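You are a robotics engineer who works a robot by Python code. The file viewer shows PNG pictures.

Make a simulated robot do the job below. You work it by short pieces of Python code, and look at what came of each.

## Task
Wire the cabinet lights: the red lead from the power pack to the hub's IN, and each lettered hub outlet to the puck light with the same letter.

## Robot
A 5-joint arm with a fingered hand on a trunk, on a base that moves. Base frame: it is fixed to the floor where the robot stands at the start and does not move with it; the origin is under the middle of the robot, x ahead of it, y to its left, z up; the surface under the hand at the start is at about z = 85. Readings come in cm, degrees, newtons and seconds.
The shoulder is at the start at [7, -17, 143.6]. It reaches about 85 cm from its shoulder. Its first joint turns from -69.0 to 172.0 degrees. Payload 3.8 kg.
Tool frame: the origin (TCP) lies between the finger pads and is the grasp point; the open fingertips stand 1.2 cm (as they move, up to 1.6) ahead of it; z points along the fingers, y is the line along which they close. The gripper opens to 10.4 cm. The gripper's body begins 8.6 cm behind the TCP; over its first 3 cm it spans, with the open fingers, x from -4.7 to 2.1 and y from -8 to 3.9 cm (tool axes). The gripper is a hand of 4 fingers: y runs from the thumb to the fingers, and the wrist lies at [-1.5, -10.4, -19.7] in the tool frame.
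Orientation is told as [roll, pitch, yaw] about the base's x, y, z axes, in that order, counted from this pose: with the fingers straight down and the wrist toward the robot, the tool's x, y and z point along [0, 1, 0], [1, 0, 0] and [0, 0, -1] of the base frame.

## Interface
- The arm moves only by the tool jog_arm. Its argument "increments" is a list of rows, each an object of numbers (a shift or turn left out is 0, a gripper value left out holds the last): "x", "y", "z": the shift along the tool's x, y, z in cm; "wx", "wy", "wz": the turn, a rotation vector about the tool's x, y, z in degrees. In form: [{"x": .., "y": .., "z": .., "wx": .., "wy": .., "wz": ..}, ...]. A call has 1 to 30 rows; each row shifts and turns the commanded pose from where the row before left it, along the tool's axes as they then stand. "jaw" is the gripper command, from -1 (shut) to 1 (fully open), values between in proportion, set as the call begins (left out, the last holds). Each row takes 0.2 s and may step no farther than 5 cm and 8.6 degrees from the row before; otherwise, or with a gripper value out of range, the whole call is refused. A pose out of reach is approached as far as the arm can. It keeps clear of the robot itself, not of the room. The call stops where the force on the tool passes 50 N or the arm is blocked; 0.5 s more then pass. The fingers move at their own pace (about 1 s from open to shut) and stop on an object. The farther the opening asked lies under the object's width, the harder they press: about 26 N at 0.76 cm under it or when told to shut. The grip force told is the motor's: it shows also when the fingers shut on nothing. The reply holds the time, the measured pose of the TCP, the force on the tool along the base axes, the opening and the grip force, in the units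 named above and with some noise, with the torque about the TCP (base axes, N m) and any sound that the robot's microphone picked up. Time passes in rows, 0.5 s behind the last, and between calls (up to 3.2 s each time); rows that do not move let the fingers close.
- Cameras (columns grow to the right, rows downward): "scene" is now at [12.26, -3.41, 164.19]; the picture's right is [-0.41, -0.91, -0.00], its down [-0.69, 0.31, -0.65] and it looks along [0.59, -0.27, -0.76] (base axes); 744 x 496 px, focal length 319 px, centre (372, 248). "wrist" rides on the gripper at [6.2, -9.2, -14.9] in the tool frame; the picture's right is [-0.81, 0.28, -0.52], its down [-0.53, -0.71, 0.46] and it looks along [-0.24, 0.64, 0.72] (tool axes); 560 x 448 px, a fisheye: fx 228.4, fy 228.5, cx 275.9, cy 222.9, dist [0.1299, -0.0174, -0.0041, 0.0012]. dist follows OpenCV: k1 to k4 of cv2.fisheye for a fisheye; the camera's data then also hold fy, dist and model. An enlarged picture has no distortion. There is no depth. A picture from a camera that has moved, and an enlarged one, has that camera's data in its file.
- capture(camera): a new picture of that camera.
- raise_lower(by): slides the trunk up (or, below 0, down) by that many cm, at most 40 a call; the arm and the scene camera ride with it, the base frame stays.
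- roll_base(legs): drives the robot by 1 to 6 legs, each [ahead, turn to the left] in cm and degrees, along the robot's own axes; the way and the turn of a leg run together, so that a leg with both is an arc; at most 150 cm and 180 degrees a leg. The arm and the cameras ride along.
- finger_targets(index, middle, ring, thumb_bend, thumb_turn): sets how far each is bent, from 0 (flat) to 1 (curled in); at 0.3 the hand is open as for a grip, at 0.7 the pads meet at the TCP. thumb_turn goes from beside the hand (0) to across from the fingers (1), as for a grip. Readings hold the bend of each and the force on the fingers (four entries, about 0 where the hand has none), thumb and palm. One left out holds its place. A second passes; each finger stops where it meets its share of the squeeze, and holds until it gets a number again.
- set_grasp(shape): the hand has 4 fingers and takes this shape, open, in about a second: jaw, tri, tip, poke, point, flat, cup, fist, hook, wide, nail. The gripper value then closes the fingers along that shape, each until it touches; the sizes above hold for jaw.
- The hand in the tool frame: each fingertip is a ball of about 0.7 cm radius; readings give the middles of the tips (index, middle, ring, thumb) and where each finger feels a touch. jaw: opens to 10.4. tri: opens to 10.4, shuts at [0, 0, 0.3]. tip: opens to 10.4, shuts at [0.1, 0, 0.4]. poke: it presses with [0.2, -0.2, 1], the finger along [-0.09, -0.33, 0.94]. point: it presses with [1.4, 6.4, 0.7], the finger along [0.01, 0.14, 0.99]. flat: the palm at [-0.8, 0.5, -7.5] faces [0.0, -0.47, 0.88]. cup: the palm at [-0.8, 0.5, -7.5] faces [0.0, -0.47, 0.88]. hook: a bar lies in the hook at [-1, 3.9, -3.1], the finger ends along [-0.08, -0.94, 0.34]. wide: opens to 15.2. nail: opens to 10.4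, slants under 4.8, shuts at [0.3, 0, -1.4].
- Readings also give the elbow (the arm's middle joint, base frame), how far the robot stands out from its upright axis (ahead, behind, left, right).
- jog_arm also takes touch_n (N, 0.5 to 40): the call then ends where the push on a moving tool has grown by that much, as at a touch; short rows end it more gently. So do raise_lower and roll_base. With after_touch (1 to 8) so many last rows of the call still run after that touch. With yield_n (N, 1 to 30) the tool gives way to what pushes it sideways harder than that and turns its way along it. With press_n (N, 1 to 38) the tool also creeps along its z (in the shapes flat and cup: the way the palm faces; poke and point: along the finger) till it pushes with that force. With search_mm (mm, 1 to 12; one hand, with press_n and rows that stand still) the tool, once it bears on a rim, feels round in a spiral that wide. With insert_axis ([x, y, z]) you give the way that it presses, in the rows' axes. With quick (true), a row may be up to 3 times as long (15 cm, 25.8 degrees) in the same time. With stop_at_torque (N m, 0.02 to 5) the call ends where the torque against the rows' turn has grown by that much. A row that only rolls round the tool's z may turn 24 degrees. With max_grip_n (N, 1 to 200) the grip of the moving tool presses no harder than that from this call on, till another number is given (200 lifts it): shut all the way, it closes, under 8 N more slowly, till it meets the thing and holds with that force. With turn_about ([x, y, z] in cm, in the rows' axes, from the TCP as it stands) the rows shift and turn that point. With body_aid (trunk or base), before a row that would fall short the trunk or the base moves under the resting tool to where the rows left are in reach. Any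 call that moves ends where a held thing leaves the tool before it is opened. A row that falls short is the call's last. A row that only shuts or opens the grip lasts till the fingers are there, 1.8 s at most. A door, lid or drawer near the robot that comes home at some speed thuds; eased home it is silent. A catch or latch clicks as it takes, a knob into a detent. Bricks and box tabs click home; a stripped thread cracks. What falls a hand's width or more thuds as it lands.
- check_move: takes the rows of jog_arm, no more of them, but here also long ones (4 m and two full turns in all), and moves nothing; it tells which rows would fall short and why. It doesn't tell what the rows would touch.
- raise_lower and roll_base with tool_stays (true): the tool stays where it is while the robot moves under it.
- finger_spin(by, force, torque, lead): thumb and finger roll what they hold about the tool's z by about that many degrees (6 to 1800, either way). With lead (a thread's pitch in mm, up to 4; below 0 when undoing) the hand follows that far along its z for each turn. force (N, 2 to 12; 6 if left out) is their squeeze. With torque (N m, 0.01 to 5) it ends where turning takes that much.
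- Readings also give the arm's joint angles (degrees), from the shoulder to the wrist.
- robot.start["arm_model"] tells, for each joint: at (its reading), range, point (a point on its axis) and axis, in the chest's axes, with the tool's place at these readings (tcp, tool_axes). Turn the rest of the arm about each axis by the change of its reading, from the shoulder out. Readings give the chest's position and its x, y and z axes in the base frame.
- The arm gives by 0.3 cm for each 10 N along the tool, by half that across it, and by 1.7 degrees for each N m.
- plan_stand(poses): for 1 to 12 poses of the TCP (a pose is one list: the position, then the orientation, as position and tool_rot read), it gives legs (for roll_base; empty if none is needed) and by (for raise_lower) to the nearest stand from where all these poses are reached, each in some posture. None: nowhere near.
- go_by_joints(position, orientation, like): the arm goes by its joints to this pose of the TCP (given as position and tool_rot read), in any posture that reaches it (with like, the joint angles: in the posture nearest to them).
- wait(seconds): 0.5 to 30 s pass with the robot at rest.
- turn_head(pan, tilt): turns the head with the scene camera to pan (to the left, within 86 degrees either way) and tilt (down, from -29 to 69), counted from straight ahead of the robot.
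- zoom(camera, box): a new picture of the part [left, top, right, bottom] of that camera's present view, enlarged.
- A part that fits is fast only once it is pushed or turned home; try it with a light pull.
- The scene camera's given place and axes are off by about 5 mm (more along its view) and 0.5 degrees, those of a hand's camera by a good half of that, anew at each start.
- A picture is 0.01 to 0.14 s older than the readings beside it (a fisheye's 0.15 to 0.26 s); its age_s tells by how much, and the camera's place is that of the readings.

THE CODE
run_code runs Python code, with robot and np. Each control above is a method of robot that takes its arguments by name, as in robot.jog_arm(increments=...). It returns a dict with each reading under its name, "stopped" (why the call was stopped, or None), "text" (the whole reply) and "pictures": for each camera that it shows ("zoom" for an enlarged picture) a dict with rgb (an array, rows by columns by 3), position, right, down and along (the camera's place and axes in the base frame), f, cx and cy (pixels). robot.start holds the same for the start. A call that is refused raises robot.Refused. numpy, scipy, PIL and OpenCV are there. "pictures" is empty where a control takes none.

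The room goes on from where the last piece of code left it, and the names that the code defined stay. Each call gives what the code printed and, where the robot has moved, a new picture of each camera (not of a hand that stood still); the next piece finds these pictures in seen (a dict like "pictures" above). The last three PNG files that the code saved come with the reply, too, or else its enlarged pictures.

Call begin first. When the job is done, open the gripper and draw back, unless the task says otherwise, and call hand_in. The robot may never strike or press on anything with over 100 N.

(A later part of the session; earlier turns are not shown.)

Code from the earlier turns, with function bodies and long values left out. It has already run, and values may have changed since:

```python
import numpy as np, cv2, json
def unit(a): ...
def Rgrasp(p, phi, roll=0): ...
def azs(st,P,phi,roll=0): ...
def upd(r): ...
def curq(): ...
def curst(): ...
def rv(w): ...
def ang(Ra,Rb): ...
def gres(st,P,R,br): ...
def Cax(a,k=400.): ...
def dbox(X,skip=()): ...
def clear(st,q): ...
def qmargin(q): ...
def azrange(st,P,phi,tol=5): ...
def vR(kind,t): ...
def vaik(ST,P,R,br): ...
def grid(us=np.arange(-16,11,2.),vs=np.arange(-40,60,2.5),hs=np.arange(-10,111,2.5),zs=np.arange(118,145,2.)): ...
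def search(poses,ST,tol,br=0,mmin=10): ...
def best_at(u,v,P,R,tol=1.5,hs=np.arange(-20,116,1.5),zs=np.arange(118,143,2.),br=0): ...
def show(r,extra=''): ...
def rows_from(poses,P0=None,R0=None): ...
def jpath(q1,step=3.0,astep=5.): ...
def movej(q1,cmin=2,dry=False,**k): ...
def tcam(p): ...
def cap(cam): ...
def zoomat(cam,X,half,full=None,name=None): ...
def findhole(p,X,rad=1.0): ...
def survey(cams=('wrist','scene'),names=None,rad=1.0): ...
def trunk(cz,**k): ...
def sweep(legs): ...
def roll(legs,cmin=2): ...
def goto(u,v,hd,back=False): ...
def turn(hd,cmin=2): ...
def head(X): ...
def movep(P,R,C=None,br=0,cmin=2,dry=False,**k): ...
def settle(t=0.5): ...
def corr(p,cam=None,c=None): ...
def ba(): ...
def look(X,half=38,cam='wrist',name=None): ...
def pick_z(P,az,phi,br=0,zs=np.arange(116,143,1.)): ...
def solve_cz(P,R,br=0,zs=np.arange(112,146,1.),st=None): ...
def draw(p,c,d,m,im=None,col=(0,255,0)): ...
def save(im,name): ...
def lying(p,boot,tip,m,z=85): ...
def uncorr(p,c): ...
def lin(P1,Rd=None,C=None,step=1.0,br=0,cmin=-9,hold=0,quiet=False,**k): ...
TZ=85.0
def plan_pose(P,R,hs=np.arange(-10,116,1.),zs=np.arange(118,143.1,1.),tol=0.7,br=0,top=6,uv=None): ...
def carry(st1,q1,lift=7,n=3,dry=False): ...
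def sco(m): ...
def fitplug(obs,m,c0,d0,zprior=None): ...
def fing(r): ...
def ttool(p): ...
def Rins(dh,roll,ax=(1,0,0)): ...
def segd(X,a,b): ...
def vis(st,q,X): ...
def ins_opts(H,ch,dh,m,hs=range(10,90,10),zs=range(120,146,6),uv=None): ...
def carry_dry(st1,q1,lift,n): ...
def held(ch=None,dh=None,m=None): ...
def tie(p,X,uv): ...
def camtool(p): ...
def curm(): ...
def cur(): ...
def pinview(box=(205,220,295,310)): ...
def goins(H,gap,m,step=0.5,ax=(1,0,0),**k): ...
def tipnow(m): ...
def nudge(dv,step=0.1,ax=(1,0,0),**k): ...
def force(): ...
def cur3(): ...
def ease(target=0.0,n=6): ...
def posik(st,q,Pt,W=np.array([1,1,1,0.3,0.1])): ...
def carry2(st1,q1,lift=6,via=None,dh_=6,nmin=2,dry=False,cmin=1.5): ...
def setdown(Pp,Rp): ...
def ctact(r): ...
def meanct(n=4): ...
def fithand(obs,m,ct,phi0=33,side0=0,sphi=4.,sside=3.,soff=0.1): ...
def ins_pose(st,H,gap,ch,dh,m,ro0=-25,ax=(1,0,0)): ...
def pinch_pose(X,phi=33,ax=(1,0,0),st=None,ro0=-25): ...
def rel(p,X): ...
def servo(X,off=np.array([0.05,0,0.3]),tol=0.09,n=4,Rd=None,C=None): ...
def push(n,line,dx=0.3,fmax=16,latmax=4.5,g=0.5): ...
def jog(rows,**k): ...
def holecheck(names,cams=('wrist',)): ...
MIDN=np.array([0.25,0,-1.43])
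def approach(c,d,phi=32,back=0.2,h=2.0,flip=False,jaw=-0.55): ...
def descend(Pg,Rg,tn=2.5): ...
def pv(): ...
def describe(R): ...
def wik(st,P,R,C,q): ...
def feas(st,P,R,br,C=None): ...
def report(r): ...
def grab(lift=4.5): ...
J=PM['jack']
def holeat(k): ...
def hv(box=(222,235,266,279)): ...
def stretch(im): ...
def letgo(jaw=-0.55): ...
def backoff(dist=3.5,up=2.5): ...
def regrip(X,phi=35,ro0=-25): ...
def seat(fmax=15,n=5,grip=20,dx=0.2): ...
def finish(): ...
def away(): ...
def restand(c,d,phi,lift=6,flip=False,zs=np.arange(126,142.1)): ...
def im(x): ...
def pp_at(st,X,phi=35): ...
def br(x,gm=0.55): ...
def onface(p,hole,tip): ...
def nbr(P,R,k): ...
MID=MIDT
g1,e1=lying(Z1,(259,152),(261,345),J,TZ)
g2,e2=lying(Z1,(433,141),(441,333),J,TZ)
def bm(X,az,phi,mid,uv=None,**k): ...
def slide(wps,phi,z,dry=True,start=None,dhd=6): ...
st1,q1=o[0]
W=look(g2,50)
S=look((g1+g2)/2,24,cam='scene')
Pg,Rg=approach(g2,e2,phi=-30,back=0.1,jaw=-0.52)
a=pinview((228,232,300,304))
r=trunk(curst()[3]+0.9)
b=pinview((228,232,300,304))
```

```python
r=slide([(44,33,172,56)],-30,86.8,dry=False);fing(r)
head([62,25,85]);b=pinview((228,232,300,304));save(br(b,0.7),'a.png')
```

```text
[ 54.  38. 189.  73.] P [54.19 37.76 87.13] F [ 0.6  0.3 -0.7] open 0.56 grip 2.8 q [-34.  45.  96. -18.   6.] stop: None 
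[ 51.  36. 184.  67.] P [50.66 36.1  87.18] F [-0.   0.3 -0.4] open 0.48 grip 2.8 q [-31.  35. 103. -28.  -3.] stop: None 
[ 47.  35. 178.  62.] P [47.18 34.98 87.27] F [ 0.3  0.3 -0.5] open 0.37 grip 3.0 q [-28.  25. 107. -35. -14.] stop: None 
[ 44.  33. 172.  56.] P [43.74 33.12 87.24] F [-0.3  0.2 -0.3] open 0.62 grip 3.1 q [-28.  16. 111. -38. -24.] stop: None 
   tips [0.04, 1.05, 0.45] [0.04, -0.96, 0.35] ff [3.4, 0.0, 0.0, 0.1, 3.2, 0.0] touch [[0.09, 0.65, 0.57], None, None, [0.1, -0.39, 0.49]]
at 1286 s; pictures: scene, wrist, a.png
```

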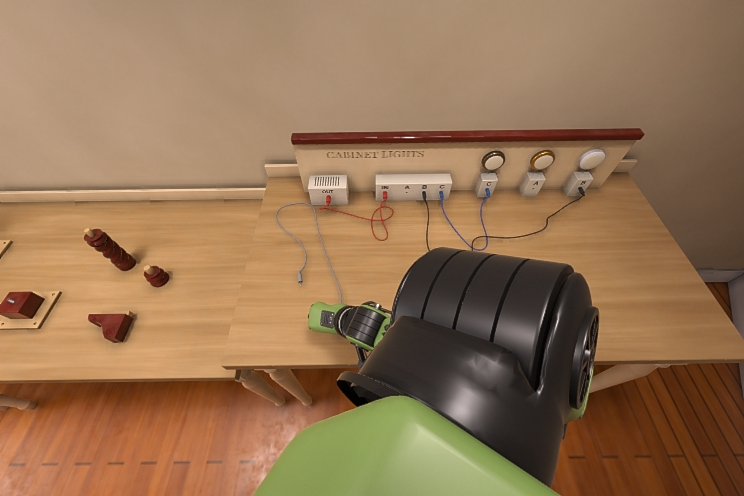

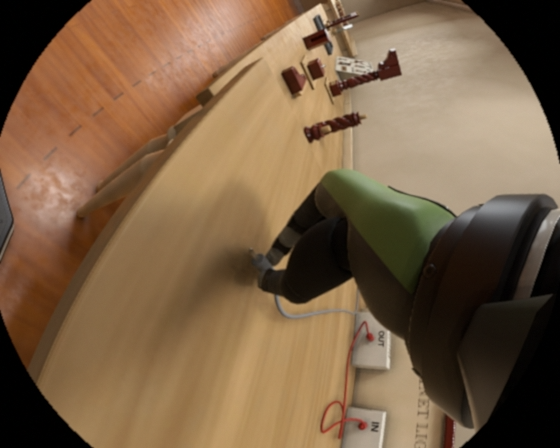

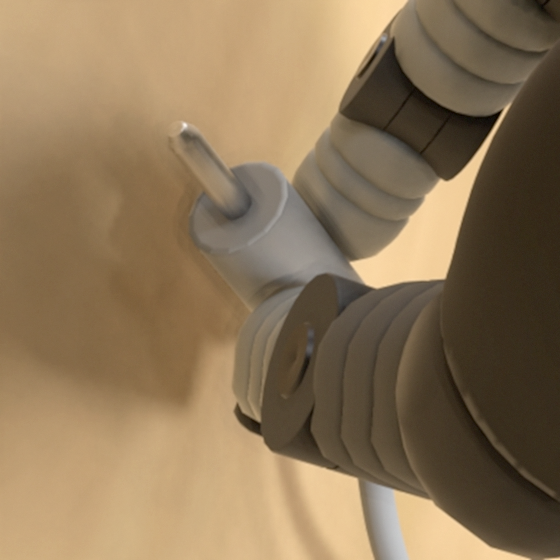

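```python
r=slide([(43,20,158,42),(45,8,143,26)],-30,86.8,dry=False);fing(r)
head([62,25,85]);b=pinview((228,232,300,304));save(br(b,0.7),'a.png')
```

```text
[ 44.  29. 168.  51.] P [43.24 28.83 87.34] F [0.1 0.1 0.2] open 0.62 grip 3.0 q [-30.  15. 112. -37. -25.] stop: None 
[ 43.  24. 163.  47.] P [44.08 25.52 87.23] F [ 0.8 -0.2  1. ] open 0.01 grip 2.5 q [-30.  15. 112. -36. -25.] stop: stopped in row 2: the held thing left the tool; the commanded pose is now the measured one 
   tips [0.08, 0.72, 0.51] [-0.04, -0.55, 0.37] ff [0.0, 0.0, 0.1, 0.0, 0.0, 0.0] touch None
at 1292 s; pictures: scene, wrist, a.png
```

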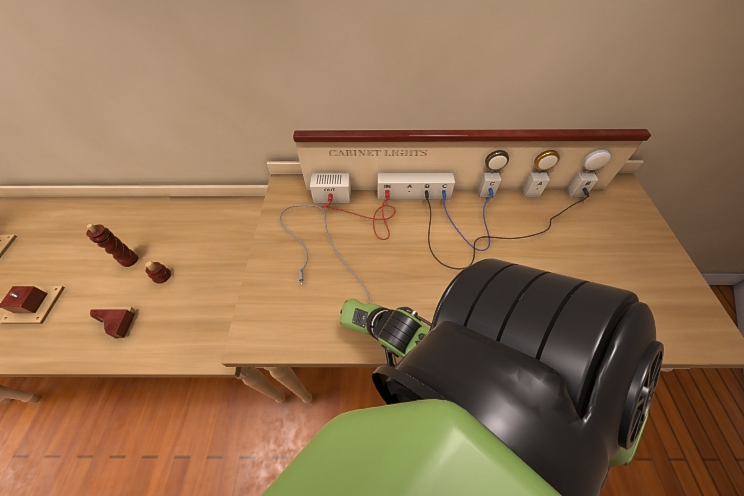

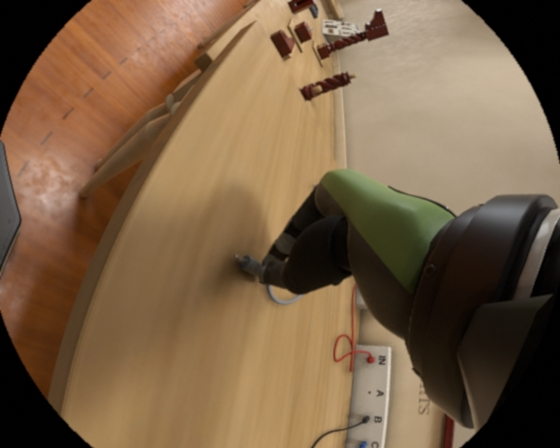

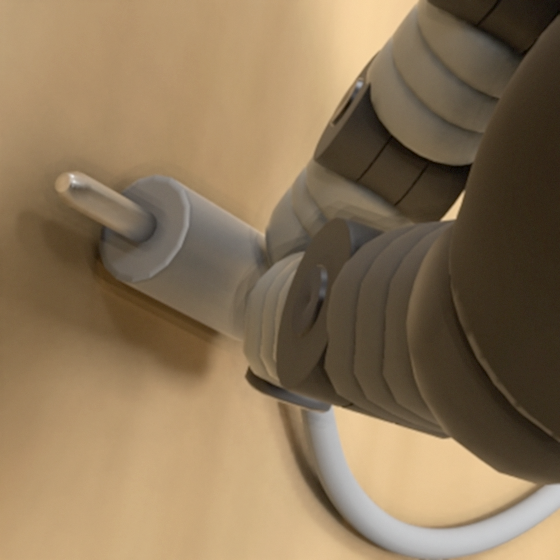

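```python
r=trunk(146.5);jog([{}]*4,jaw=-0.5);settle();head([70,35,85])
Z2=look([78,38,85.6],36,cam='scene');W=look([43.5,26,85.6],55)
save(Z2['rgb'],'a.png');save(br(W,0.8),'b.png')
```

```text
at 1297 s; pictures: scene, wrist, a.png, b.png
```

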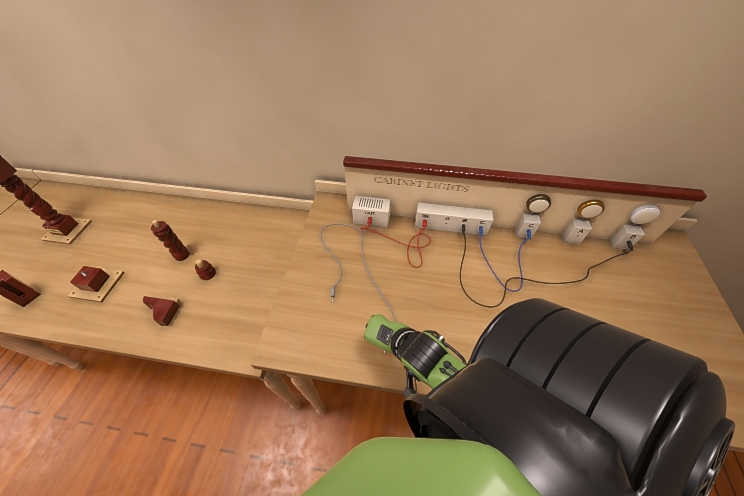

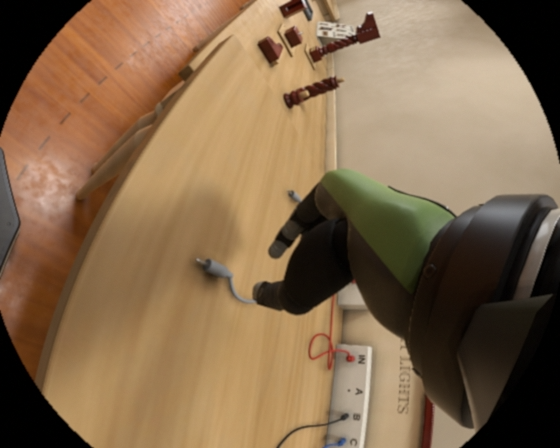

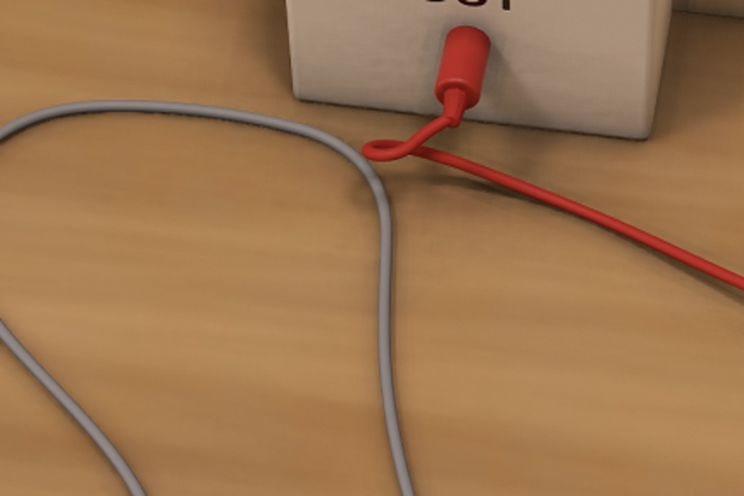

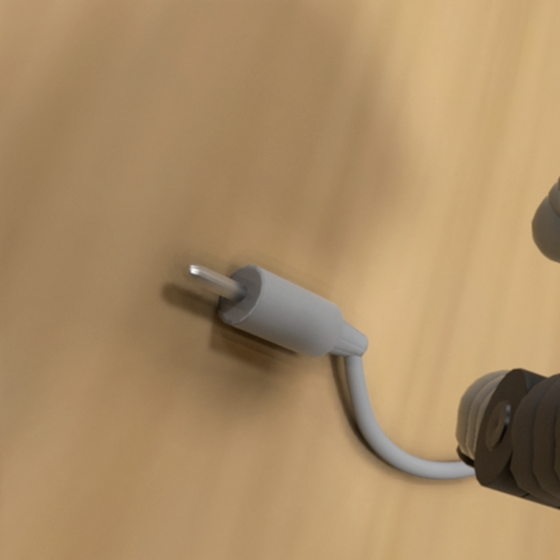

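```python
g2,e2=lying(W,(362,345),(191,269),J,TZ)
save(draw(W,g2,e2,J,im=br(W,0.8)),'a.png')
az2=np.degrees(np.arctan2(e2[1],e2[0]))%360
for phi in (-40,-35,-30,-25,-20,-10,0): print(phi,bm(g2,az2,phi,MIDN,zs=np.arange(118,145,1.)),end='; ')
print()
for X in [(45,8),(48,-8),(50,-14)]:
    for phi in (-30,):
        print(X,'  phi %3d '%phi+' '.join('%3d:%-15s'%(az,bm(X,az,phi,MIDN)) for az in (170,145,120,110,100,90,80)))
    print(X,'  pick from (5.8,-7)'+' '.join('%3d:%-15s'%(az,bm(X,az,27,MIDN,uv=(5.8,-7))) for az in (140,130,120,110,100,90,80)))
```

```text
centre [43.75 25.39 85.6 ] az -178.8 len 4.87
-40 (52,144,32); -35 (55,144,31); -30 (59.5,144,27); -25 (64,144,23); -20 (67,143,19); -10 (74.5,144,14); 0 (82,144,8); 
(45, 8)   phi -30 170:(43,142,20)     145:(28,142,36)     120:None            110:None            100:None             90:None             80:(64,132,13)    
(45, 8)   pick from (5.8,-7)140:(77.5,142,19)   130:(73,142,22)     120:(65.5,142,29)   110:(56.5,142,37)   100:(46,138,29)      90:None             80:None           
(48, -8)   phi -30 170:(37,142,17)     145:(28,142,27)     120:(11.5,142,48)   110:(-2,132,34)     100:(13,124,16)      90:(31,128,18)      80:(34,130,23)    
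(48, -8)   pick from (5.8,-7)140:(67,142,11)     130:(61,142,15)     120:(56.5,142,18)   110:(52,142,22)     100:(46,142,27)      90:(37,142,35)      80:(28,140,33)    
(50, -14)   phi -30 170:(38.5,142,20)   145:(28,142,28)     120:(19,142,41)     110:(8.5,140,52)    100:(5.5,132,37)     90:(20.5,130,30)    80:(26.5,132,34)  
(50, -14)   pick from (5.8,-7)140:(64,142,11)     130:(58,142,14)     120:(53.5,142,16)   110:(49,142,20)     100:(44.5,142,24)    90:(38.5,142,29)    80:(29.5,142,38)
at 1297 s; pictures: a.png
```

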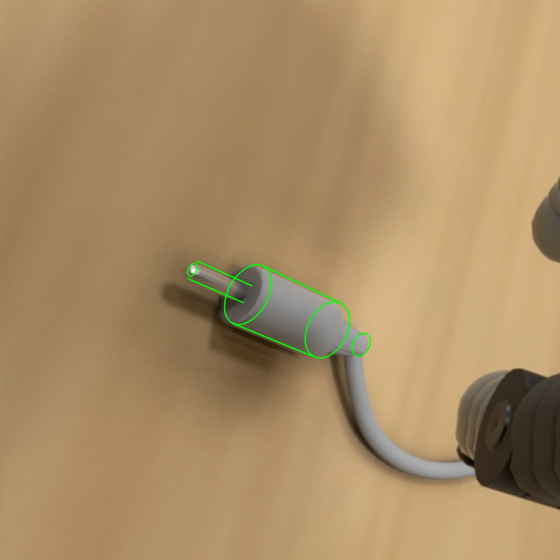

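```python
r=robot.set_grasp(shape='nail');upd(r);MID=MIDN
r=jog([{}]*5,jaw=-0.55,max_grip_n=5)
Rg=Rgrasp(e2,-28);o=plan_pose(g2-Rg@MID+[0,0,0.25],Rg,zs=np.arange(134,142.1),top=3,tol=0.5);st1,q1=o[0]
r=carry2(st1,q1,6);head(g2)
W=look(g2,50);save(draw(W,g2,e2,J,im=br(W,0.8)),'a.png')
Pg=g2-0.3*e2-Rg@MID;Pg[2]=TZ+0.85-(Rg@MID)[2]
print(solve_cz(Pg,Rg,zs=np.arange(112,146.6,1.)))
```

```text
[  1.72  19.04  61.   142.  ] res 0.3 m 24.0 [-42.  33. 105. -18.  -7.] [12.8  1.9]
[  1.72  19.04  61.   141.  ] res -0.2 m 23.0 [-43.  34. 108. -19.  -6.] [12.8  1.9]
[  1.72  19.04  60.   140.  ] res 0.3 m 22.0 [-44.  35. 110. -21.  -6.] [12.8  1.9]
worst [18.83  7.93]
None P [44.91 25.42 90.63] F [-0.   0.2 -0.3] open 2.3 grip 0.1 q [-42.  33. 105. -18.  -7.] stop: None 
[  1.79  19.08  61.07 147.92]
[(141.39336655053177, array([-42.99,  34.15, 106.36, -18.62,  -6.07]))]
at 1310 s; pictures: scene, wrist, a.png
```

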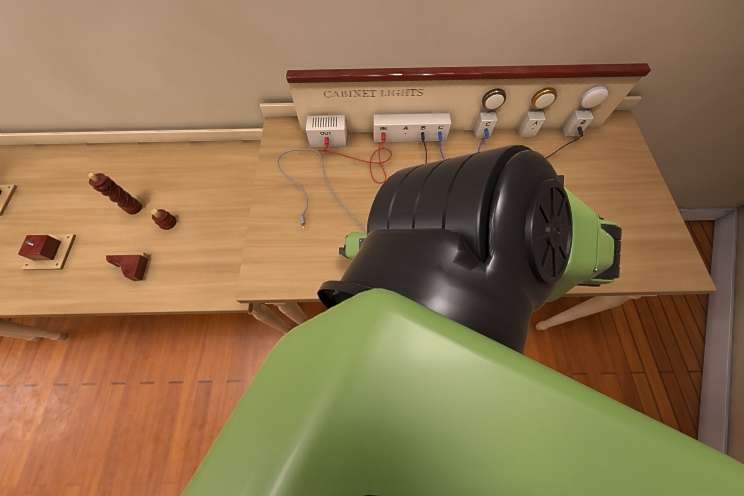

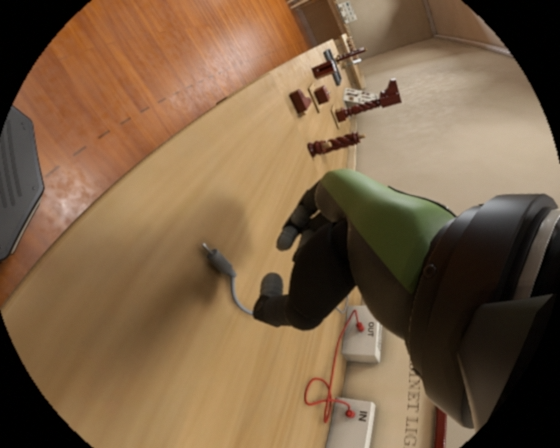

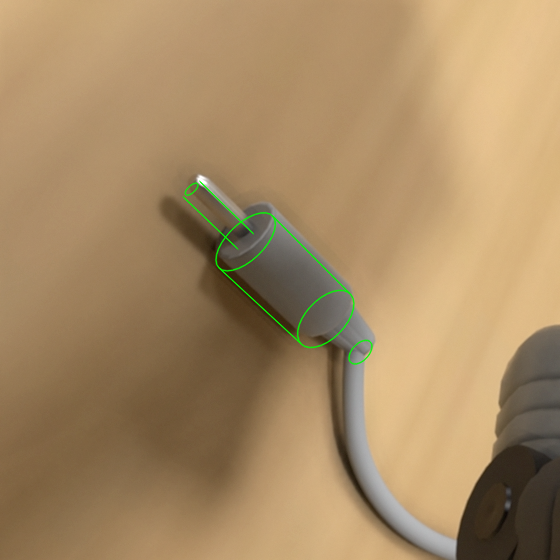

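```python
g2b,e2b=lying(W,(366,346),(201,179),J,TZ)
g2=0.3*g2+0.7*g2b;e2=unit(0.3*e2+0.7*e2b)
Pg,Rg=approach(g2,e2,phi=-28,back=0.3)
r=descend(Pg,Rg,3)
a=pinview((236,228,308,300));save(br(a,0.7),'a.png')
```

```text
centre [43.8 25.6 85.6] az -179.8 len 4.81
cz [(141.8, array([-42.,  33., 105., -19.,  -7.]))]
movej n 3 clear [18.84  7.92] zmin 90.8 end [45.   25.55 90.79]
 P [44.87 25.41 90.63] F [ 0.   0.  -1.2] open 2.3 grip 0.0 q [-42.  33. 105. -19.  -7.] stop: None 
dev 0.2 cl [14.7  3.8] P [44.95 25.79 86.5 ] F [ 1.1 -0.1 -0.1] open 2.3 grip 0.0 q [-42.  33. 105. -19.  -7.] stop: None 
 P [45.1  25.57 85.23] F [-0.   0.5 -1.2] open 2.3 grip 0.0 q [-42.  32. 104. -18.  -7.] stop: None 
dev 0.6 cl [12.3  1.5] P [45.03 25.61 84.71] F [0.1 0.3 1.2] open 2.32 grip 0.1 q [-41.  31. 103. -17.  -9.] stop: stopped in row 11: the force on the tool changed by as much as was asked; the commanded pose now lies on the row's line, as far along as the tool got 
   tips [0.16, 1.88, -1.43] [0.15, -1.98, -1.5] ff [0.9, 0.0, 0.0, 0.1, 0.0, 0.0] touch [[0.63, 1.46, -0.61], None, None, None]
target [44.98 25.55 84.7 ] at [45.03 25.55 84.66]
at 1318 s; pictures: scene, wrist, a.png
```

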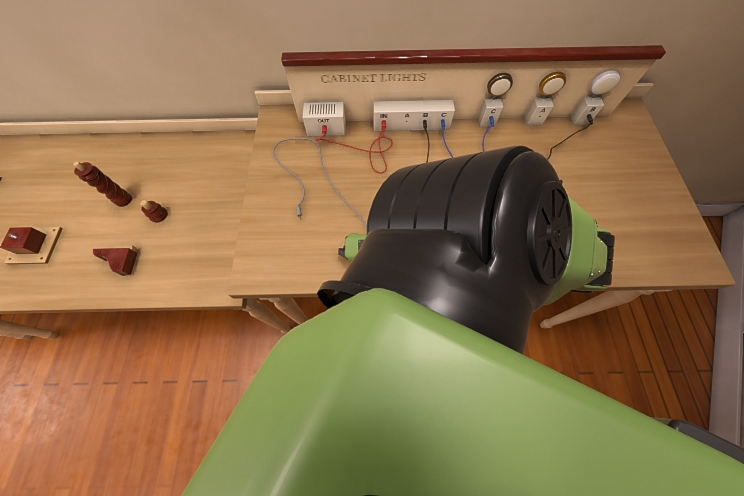

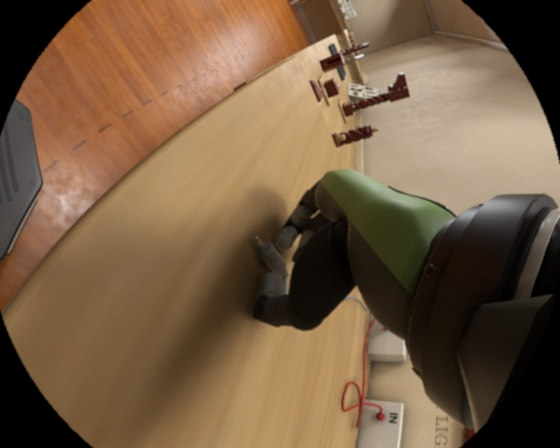

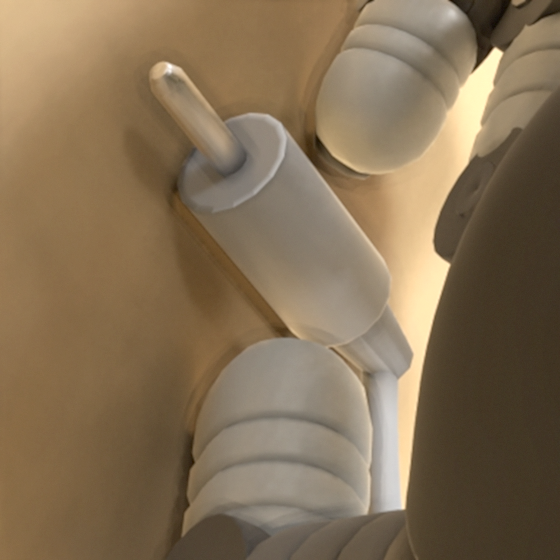

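```python
P,R=cur();r=lin(P+[0,0,-0.12],R,C=Cax(R[:,1],10),step=0.05,quiet=True)
r=jog([{}]*8,jaw=-1,max_grip_n=5);show(r);fing(r);a=pinview((236,228,308,300))
r=trunk(curst()[3]+1.2);show(r);fing(r);b=pinview((236,228,308,300))
save(np.hstack([br(a,0.7),br(b,0.7)]),'a.png');print(curst())
wps=[(44,12,150,33),(47,-6,124,16),(51,-20,103,3)]
slide(wps,-28,87.0)
```

```text
P [45.02 25.66 84.71] F [0.1 0.8 3.5] open 0.77 grip 4.5 q [-41.  31. 103. -18.  -9.] stop: None 
   tips [0.44, 0.89, -1.4] [0.27, -1.31, -1.58] ff [7.2, 0.1, 0.0, 0.0, 4.5, 0.1] touch [[0.39, 0.39, -1.04], None, None, [0.33, -0.68, -1.44]]
 P [44.92 25.59 85.7 ] F [-0.4 -0.4 -0.7] open 0.71 grip 3.5 q [-41.  31. 103. -18.  -9.] stop: None 
   tips [0.32, 1.02, -1.28] [0.15, -1.3, -1.54] ff [2.8, 0.0, 0.0, 0.1, 2.6, 0.0] touch [[0.33, 0.28, -1.2], None, None, [0.35, -0.69, -1.32]]
[  1.73  19.08  61.07 143.98]
[ 44.  23. 174.  55.] az 173 el -0 roll 0 [-39.  29. 104. -20. -10.] 27 [13.9  3. ]
[ 44.  20. 168.  50.] az 167 el -0 roll 0 [-37.  26. 105. -23. -12.] 29 [13.9  3. ]
[ 44.  17. 162.  44.] az 161 el -0 roll 0 [-36.  24. 105. -25. -14.] 30 [13.9  3. ]
[ 44.  15. 156.  39.] az 155 el -0 roll 0 [-34.  22. 105. -27. -16.] 32 [13.9  3. ]
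[ 44.  12. 150.  33.] az 149 el -0 roll 0 [-31.  20. 104. -29. -18.] 35 [13.9  3. ]
[ 45.   6. 141.  27.] az 140 el -0 roll 0 [-30.  23. 102. -29. -13.] 36 [13.9  3. ]
[ 46.   0. 133.  22.] az 132 el -0 roll 0 [-27.  26. 100. -30.  -9.] 39 [13.9  3. ]
[ 47.  -6. 124.  16.] az 122 el -1 roll 0 [-22.  27.  95. -31.  -6.] 44 [13.8  3. ]
[ 48. -11. 117.  12.] az 114 el -1 roll 0 [-17.  27.  90. -33.  -5.] 49 [13.8  3. ]
[ 50. -15. 110.   7.] az 107 el -1 roll 0 [ -9.  26.  84. -34.  -5.] 49 [13.7  3. ]
[ 51. -20. 103.   3.] az 100 el -1 roll 0 [ -1.  25.  76. -35.  -7.] 48 [13.7  3. ]
at 1321 s; pictures: scene, wrist, a.png
```

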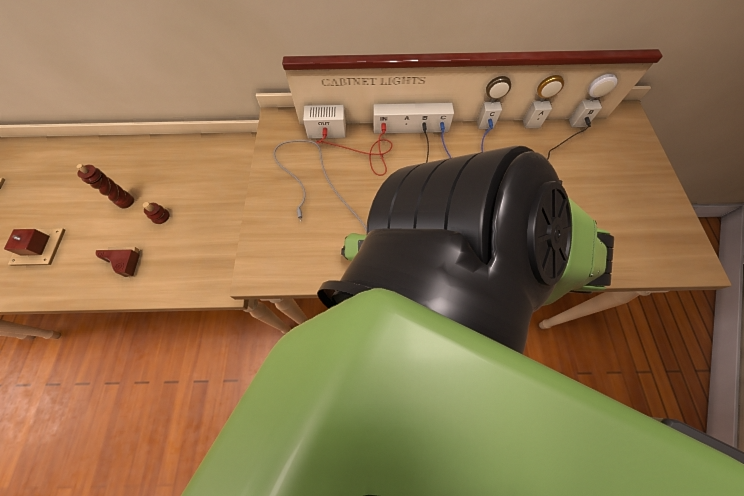

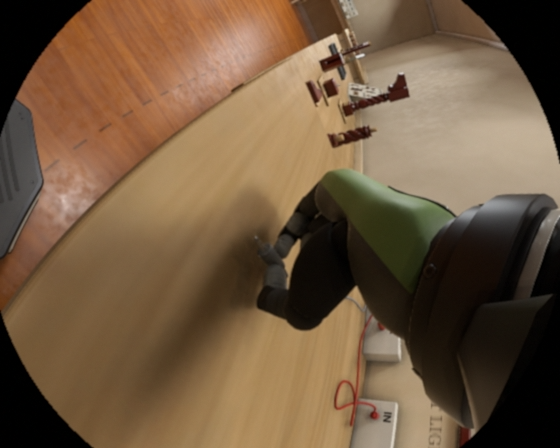

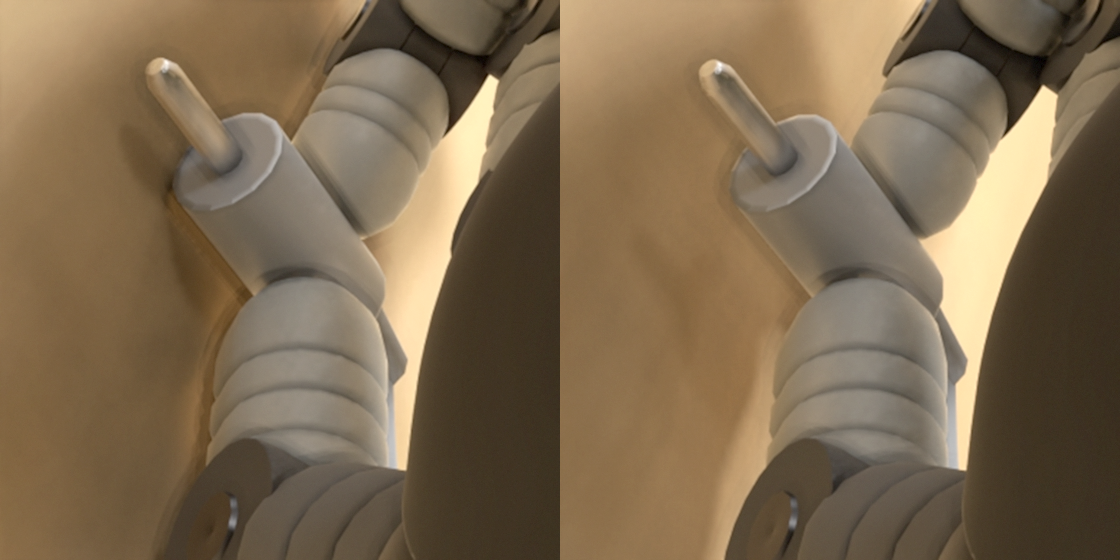

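```python
r=slide([(42,12,150,33),(43,-6,124,14)],-28,88.5,dry=False);fing(r)
head([58,15,85]);b=pinview((236,228,308,300));save(br(b,0.7),'a.png')
```

```text
[ 44.  23. 174.  55.] P [44.53 22.87 87.53] F [-0.1 -0.4 -0.6] open 0.74 grip 2.9 q [-41.  30. 108. -23.  -9.] stop: None 
[ 43.  20. 168.  50.] P [44.12 20.1  87.39] F [0.2 0.5 0. ] open 0.74 grip 3.5 q [-40.  27. 109. -25. -12.] stop: None 
[ 43.  17. 162.  44.] P [43.74 17.43 87.44] F [-0.3 -0.1 -1.2] open 0.77 grip 3.0 q [-38.  25. 110. -27. -14.] stop: None 
[ 42.  15. 156.  39.] P [43.13 14.57 87.5 ] F [ 0.2 -0.5 -1.4] open 0.66 grip 2.6 q [-36.  22. 110. -29. -17.] stop: None 
[ 42.  12. 150.  33.] P [42.78 11.55 87.35] F [-0.   0.5 -0.3] open 0.66 grip 4.0 q [-35.  20. 110. -30. -19.] stop: None 
[ 42.   8. 144.  28.] P [43.1   7.17 87.5 ] F [-0.6 -0.4 -0.2] open 0.66 grip 3.0 q [-34.  22. 109. -31. -15.] stop: None 
[ 42.   3. 137.  24.] P [43.29  2.8  87.36] F [ 0.5  0.  -0.5] open 0.66 grip 3.0 q [-33.  24. 108. -31. -12.] stop: None 
[ 43.  -2. 130.  19.] P [43.48 -1.95 87.39] F [-0.4 -1.   0.1] open 0.66 grip 3.3 q [-31.  26. 106. -32.  -9.] stop: None 
[ 43.  -6. 124.  14.] P [43.43 -6.54 87.44] F [0.6 0.2 0.3] open 0.66 grip 2.9 q [-28.  28. 104. -33.  -6.] stop: None 
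   tips [0.49, 0.89, -1.35] [0.24, -1.35, -1.52] ff [2.5, 0.0, 0.1, 0.1, 2.3, 0.1] touch [[0.28, 0.38, -1.14], None, None, [0.34, -0.73, -1.31]]
at 1344 s; pictures: scene, wrist, a.png
```

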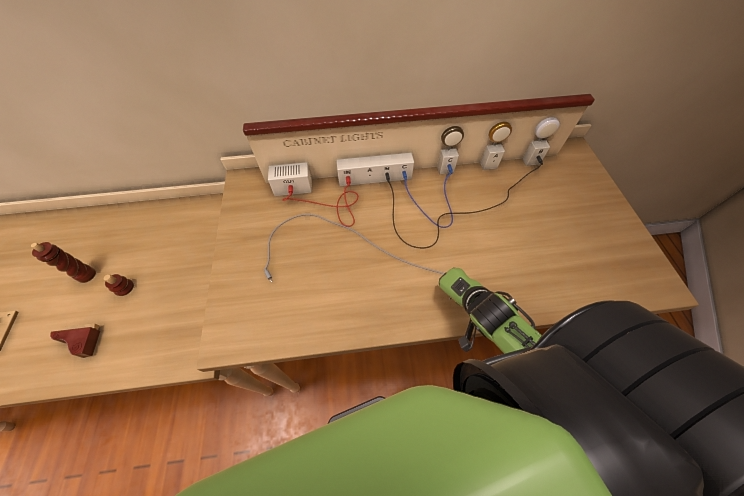

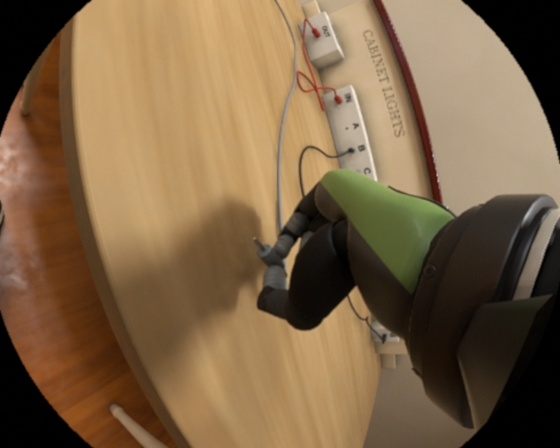

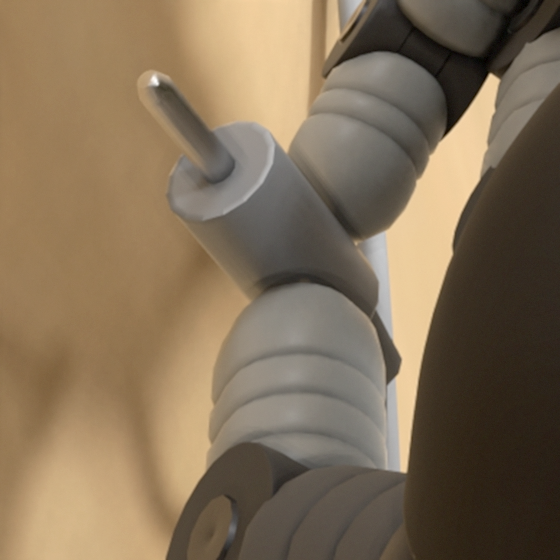

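```python
wps=[(45,-18,112,4),(47,-28,102,-4)]
slide(wps,-28,88.5)
print(' '.join('%3d:%-15s'%(az,bm((49,-22),az,27,MIDN,uv=(5.8,-7))) for az in (130,120,110,100,90,80)))
print(' '.join('%3d:%-15s'%(az,bm((57,38),az,27,MIDN)) for az in (180,170,160,150,140,130,120)))
r=slide(wps[:1],-28,88.5,dry=False);fing(r);head([58,12,85])
```

```text
[ 44. -12. 118.   9.] az 115 el -1 roll 0 [-23.  29.  98. -33.  -4.] 43 [15.3  4.5]
[ 45. -18. 112.   4.] az 106 el -2 roll 1 [-16.  29.  92. -34.  -3.] 50 [15.   4.5]
[ 46. -23. 107.   0.] az 99 el -3 roll 1 [ -8.  28.  84. -35.  -5.] 51 [14.9  4.5]
[ 47. -28. 102.  -4.] az 93 el -4 roll 1 [  0.  27.  75. -34.  -7.] 50 [14.8  4.5]
130:(55,142,11)     120:(49,142,14)     110:(44.5,142,16)   100:(40,142,19)      90:(34,142,25)      80:(29.5,142,29)  
180:(98.5,134,10)   170:(101.5,138,17)  160:(106,142,23)    150:(94,142,23)     140:(88,142,24)     130:(83.5,142,26)   120:(79,142,31)    
[ 44. -12. 118.   9.] P [ 44.53 -12.5   87.41] F [ 0.4 -0.2 -0.2] open 0.66 grip 3.1 q [-23.  29.  98. -33.  -4.] stop: None 
[ 45. -18. 112.   4.] P [ 45.41 -18.68  87.4 ] F [-0.1 -0.1 -0.1] open 0.66 grip 3.2 q [-15.  29.  92. -35.  -4.] stop: None 
   tips [0.49, 0.89, -1.35] [0.24, -1.35, -1.52] ff [2.5, 0.0, 0.1, 0.0, 2.4, 0.0] touch [[0.3, 0.45, -1.19], None, None, [0.32, -0.8, -1.34]]
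at 1352 s; pictures: scene, wrist
```

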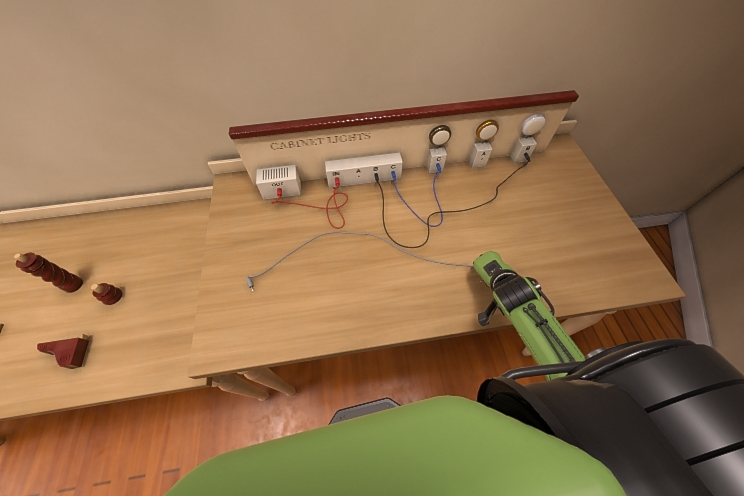

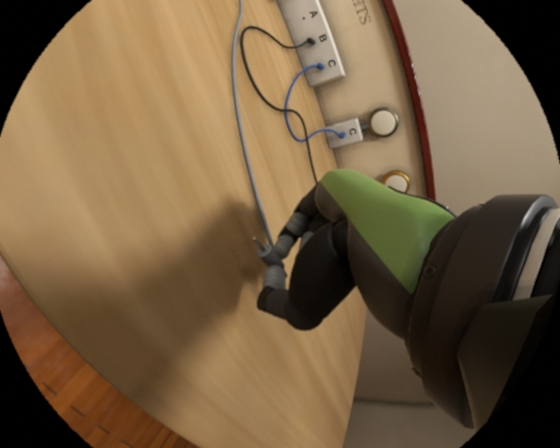

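```python
r=slide([(47,-28,100,-3)],-28,88.5,dry=False);fing(r);head([56,8,85])
Z1=look([56,39,85.6],30,cam='scene');save(Z1['rgb'],'a.png')
b=pinview((200,200,320,320));save(br(b,0.7),'b.png')
```

```text
[ 46. -23. 103.   0.] P [ 46.37 -23.63  87.44] F [-0.   0.6 -1. ] open 0.66 grip 2.9 q [ -8.  28.  85. -36.  -3.] stop: None 
[ 47. -28. 100.  -3.] P [ 47.22 -28.8   87.52] F [ 0.1 -0.3 -0.6] open 0.66 grip 2.9 q [  0.  28.  76. -35.  -5.] stop: None 
   tips [0.49, 0.89, -1.35] [0.24, -1.35, -1.52] ff [2.5, 0.1, 0.1, 0.1, 2.5, 0.1] touch [[0.26, 0.46, -1.17], None, None, [0.27, -0.79, -1.28]]
at 1360 s; pictures: scene, wrist, a.png, b.png
```

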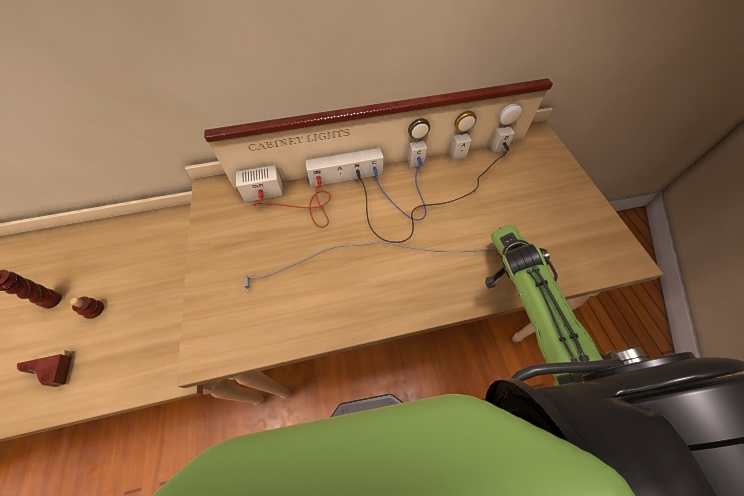

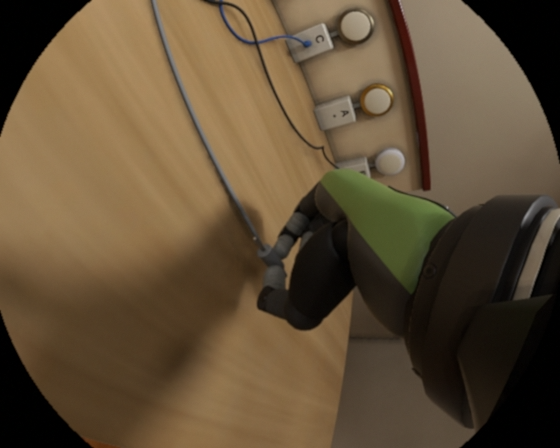

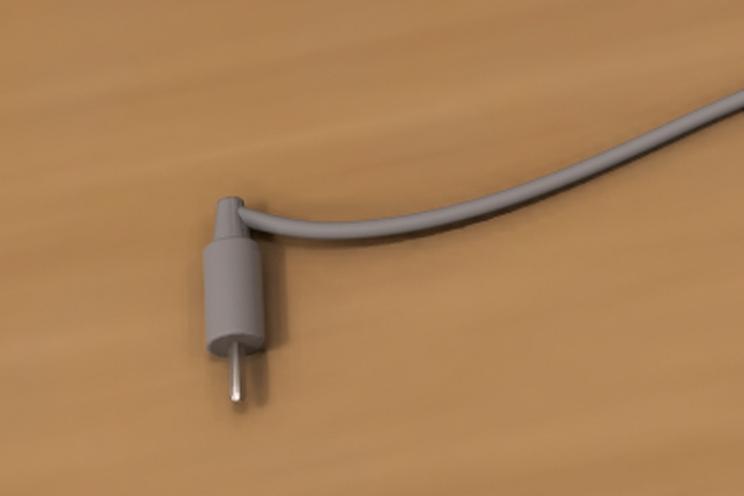

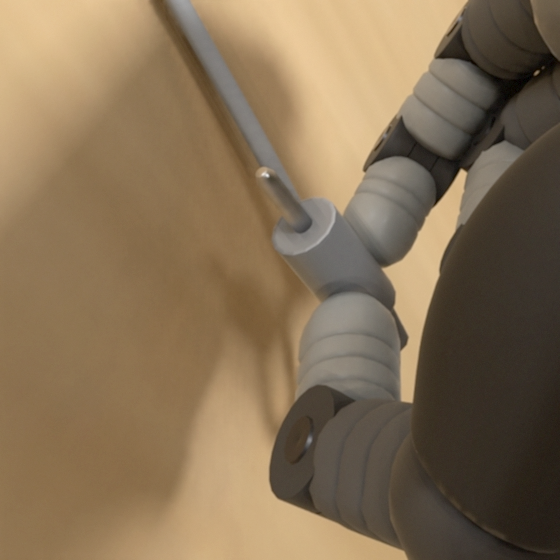

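```python
wps=[(47,-37,98,-8)]
slide(wps,-28,88.5)
r=slide(wps,-28,88.5,dry=False);fing(r);head([56,5,85])
Z1=look([56,35,85.6],30,cam='scene');save(Z1['rgb'],'a.png')
```

```text
[ 47. -32.  95.  -6.] az 87 el -3 roll 1 [  6.  28.  67. -33.  -6.] 51 [14.9  4.5]
[ 47. -37.  98.  -8.] az 84 el -5 roll 1 [ 13.  27.  56. -29. -10.] 50 [14.6  4.4]
[ 47. -32.  95.  -6.] P [ 47.11 -33.23  87.42] F [-0.4 -0.6 -0.2] open 0.66 grip 3.0 q [  6.  28.  67. -34.  -6.] stop: None 
[ 47. -37.  98.  -8.] P [ 47.05 -37.72  87.66] F [ 0.7 -0.2 -0.3] open 0.66 grip 3.5 q [ 13.  27.  58. -30. -10.] stop: None 
   tips [0.49, 0.89, -1.35] [0.24, -1.35, -1.52] ff [2.4, 0.0, 0.1, 0.1, 2.4, 0.0] touch [[0.32, 0.35, -1.21], None, None, [0.3, -0.76, -1.29]]
at 1367 s; pictures: scene, wrist, a.png
```

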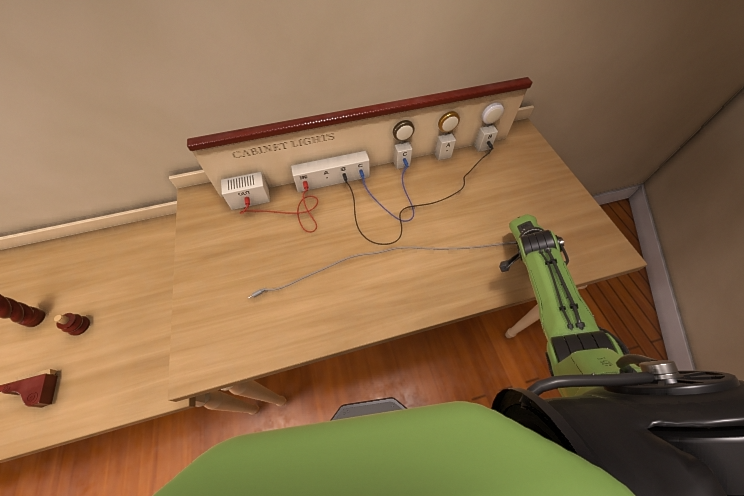

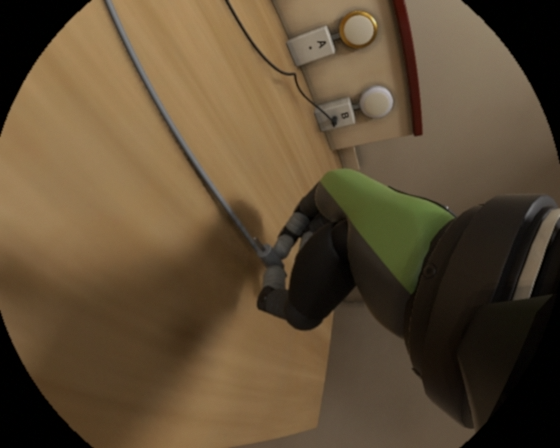

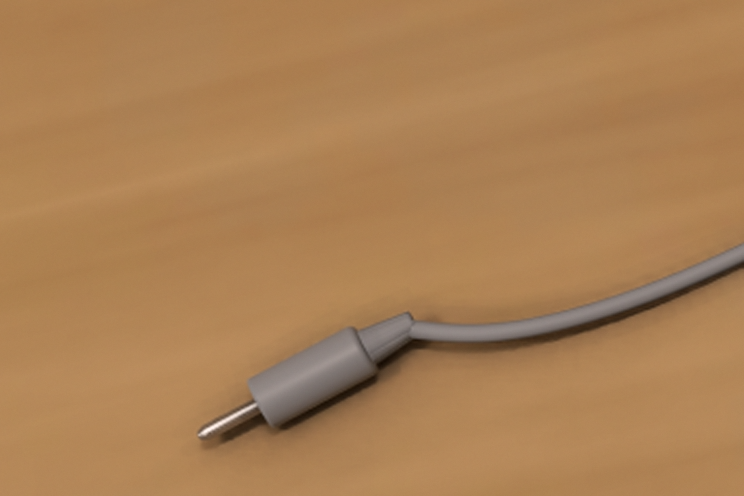

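```python
g1,e1=lying(Z1,(413,323),(198,436),J,TZ)
print(curst())
for X in [(55,-36),(56,-28)]: print(X,' '.join('%3d:%-15s'%(az,bm(X,az,-28,MIDN,hs=np.arange(-30,60,1.5))) for az in (95,85,75,65,55)))
print(' '.join('%3d:%-15s'%(az,bm((56,-28),az,27,MIDN,uv=(5.8,-7))) for az in (100,90,80,70,60,50)))
slide([(55,-36,80,-4),(56,-28,80,1)],-28,88.5)
```

```text
centre [53.55 36.83 85.6 ] az 106.0 len 4.84
[  1.71  19.06  -8.17 143.79]
(55, -36)  95:(33,140,36)      85:(-19.5,132,37)   75:(-1.5,134,56)    65:(7.5,134,60)     55:(12,134,56)    
(56, -28)  95:(28.5,142,43)    85:(19.5,142,59)    75:(15,138,65)      65:(21,140,62)      55:(25.5,140,56)  
100:(43,142,22)      90:(38.5,142,25)    80:(34,142,30)      70:(29.5,142,35)    60:(20.5,142,46)    50:(8.5,136,42)   
[ 51. -36.  82.  -6.] az 80 el -1 roll 0 [ 21.  27.  47. -30.  -7.] 45 [15.3  4.5]
[ 55. -36.  80.  -4.] az 80 el -0 roll 0 [ 30.  26.  32. -25.  -9.] 30 [15.5  4.5]
[ 56. -32.  80.  -2.] az 82 el 1 roll -0 [ 22.  26.  46. -32.  -5.] 44 [15.6  4.6]
[ 56. -28.  80.   1.] az 84 el 2 roll -0 [ 16.  27.  56. -37.  -2.] 50 [15.8  4.6]
at 1367 s; pictures: none, as the robot has not moved
```

```python
r=slide([(54,-36,80,-3),(56,-28,76,6)],-28,88.0,dry=False);fing(r);head([56,-15,85])
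b=pinview((170,150,390,370));save(br(b,0.8),'b.png')
Z2=look([54,-30,85.6],40,cam='scene');save(Z2['rgb'],'a.png')
```

```text
[ 54. -36.  80.  -3.] P [ 53.91 -36.71  87.01] F [ 0.7 -0.4 -0.2] open 0.66 grip 3.3 q [ 26.  27.  38. -26.  -6.] stop: None 
[ 55. -32.  78.   2.] P [ 55.08 -32.68  87.04] F [-0.4  0.   0.5] open 0.66 grip 3.0 q [ 18.  29.  48. -33.   1.] stop: None 
[ 56. -28.  76.   6.] P [ 55.78 -28.67  87.07] F [-0.9  0.1  0.2] open 0.66 grip 3.1 q [ 12.  31.  57. -39.   8.] stop: None 
   tips [0.49, 0.89, -1.35] [0.24, -1.35, -1.52] ff [2.3, 0.0, 0.1, 0.1, 2.2, 0.0] touch [[0.28, 0.42, -1.15], None, None, [0.34, -0.78, -1.33]]
at 1377 s; pictures: scene, wrist, b.png, a.png
```

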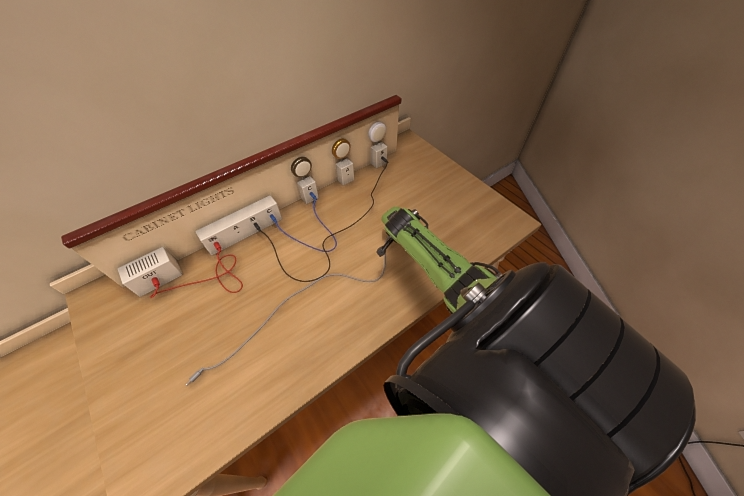

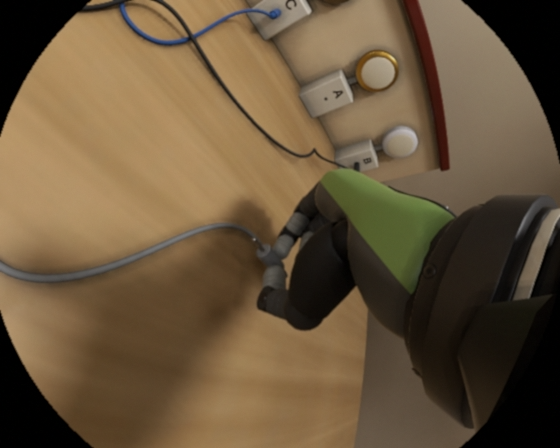

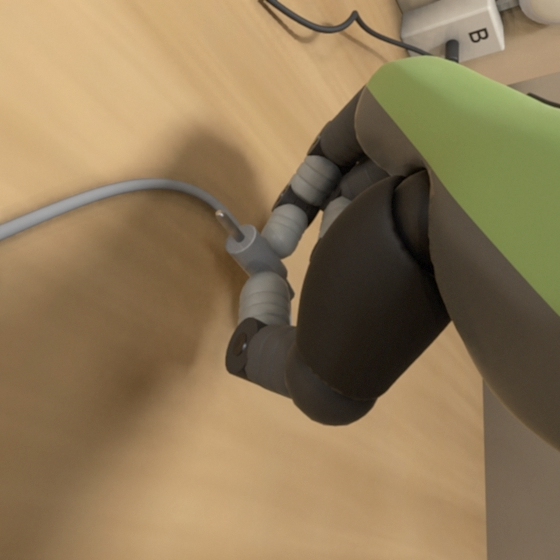

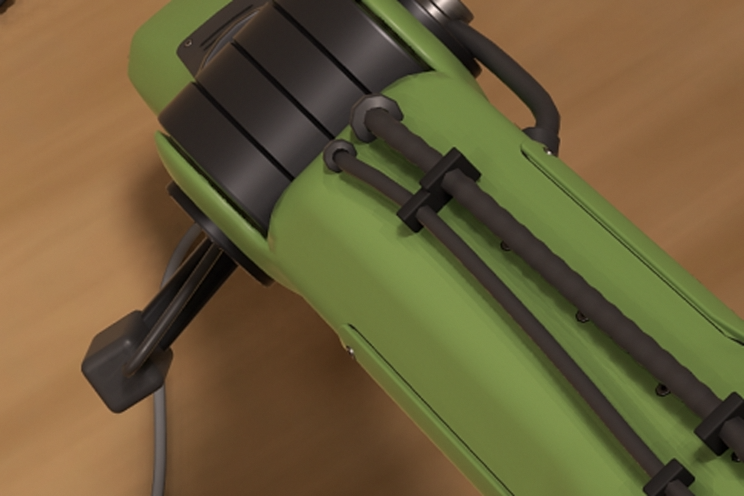

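```python
print(' '.join('%3d:%-15s'%(az,bm((62,-24),az,27,MIDN,uv=(5.8,-7))) for az in (90,80,70,60,50,40)))
print(' '.join('%3d:%-15s'%(az,bm((62,-24),az,-28,MIDN,hs=np.arange(-30,60,1.5))) for az in (80,70,60,50,40)))
slide([(53,-27,62,16)],-28,94)
slide([(53,-27,62,16),(61,-24,56,26)],-28,88)
```

```text
90:(46,142,28)      80:(41.5,142,33)    70:(35.5,142,41)    60:(26.5,142,52)    50:(14.5,132,41)    40:(38.5,130,30)  
 80:(18,136,64)      70:(25.5,138,60)    60:(28.5,138,56)    50:(30,138,50)      40:(31.5,138,43)  
[ 54. -27.  72.  11.] az 73 el 1 roll -0 [  0.  40.  77. -57.  26.] 58 [21.2 10. ]
[ 53. -27.  62.  16.] az 62 el 0 roll -0 [ -6.  45.  80. -66.  43.] 49 [21.1 10. ]
[ 54. -27.  72.  11.] az 76 el 3 roll -2 [  4.  36.  63. -43.  21.] 59 [15.7  4. ]
[ 53. -27.  62.  16.] az 65 el 3 roll -3 [ -2.  40.  66. -53.  37.] 62 [15.9  4. ]
[ 57. -26.  59.  21.] az 62 el 3 roll -3 [  2.  41.  59. -53.  41.] 57 [15.9  4. ]
[ 61. -24.  56.  26.] az 59 el 3 roll -3 [  7.  41.  49. -52.  44.] 47 [15.8  4. ]
at 1377 s; pictures: none, as the robot has not moved
```

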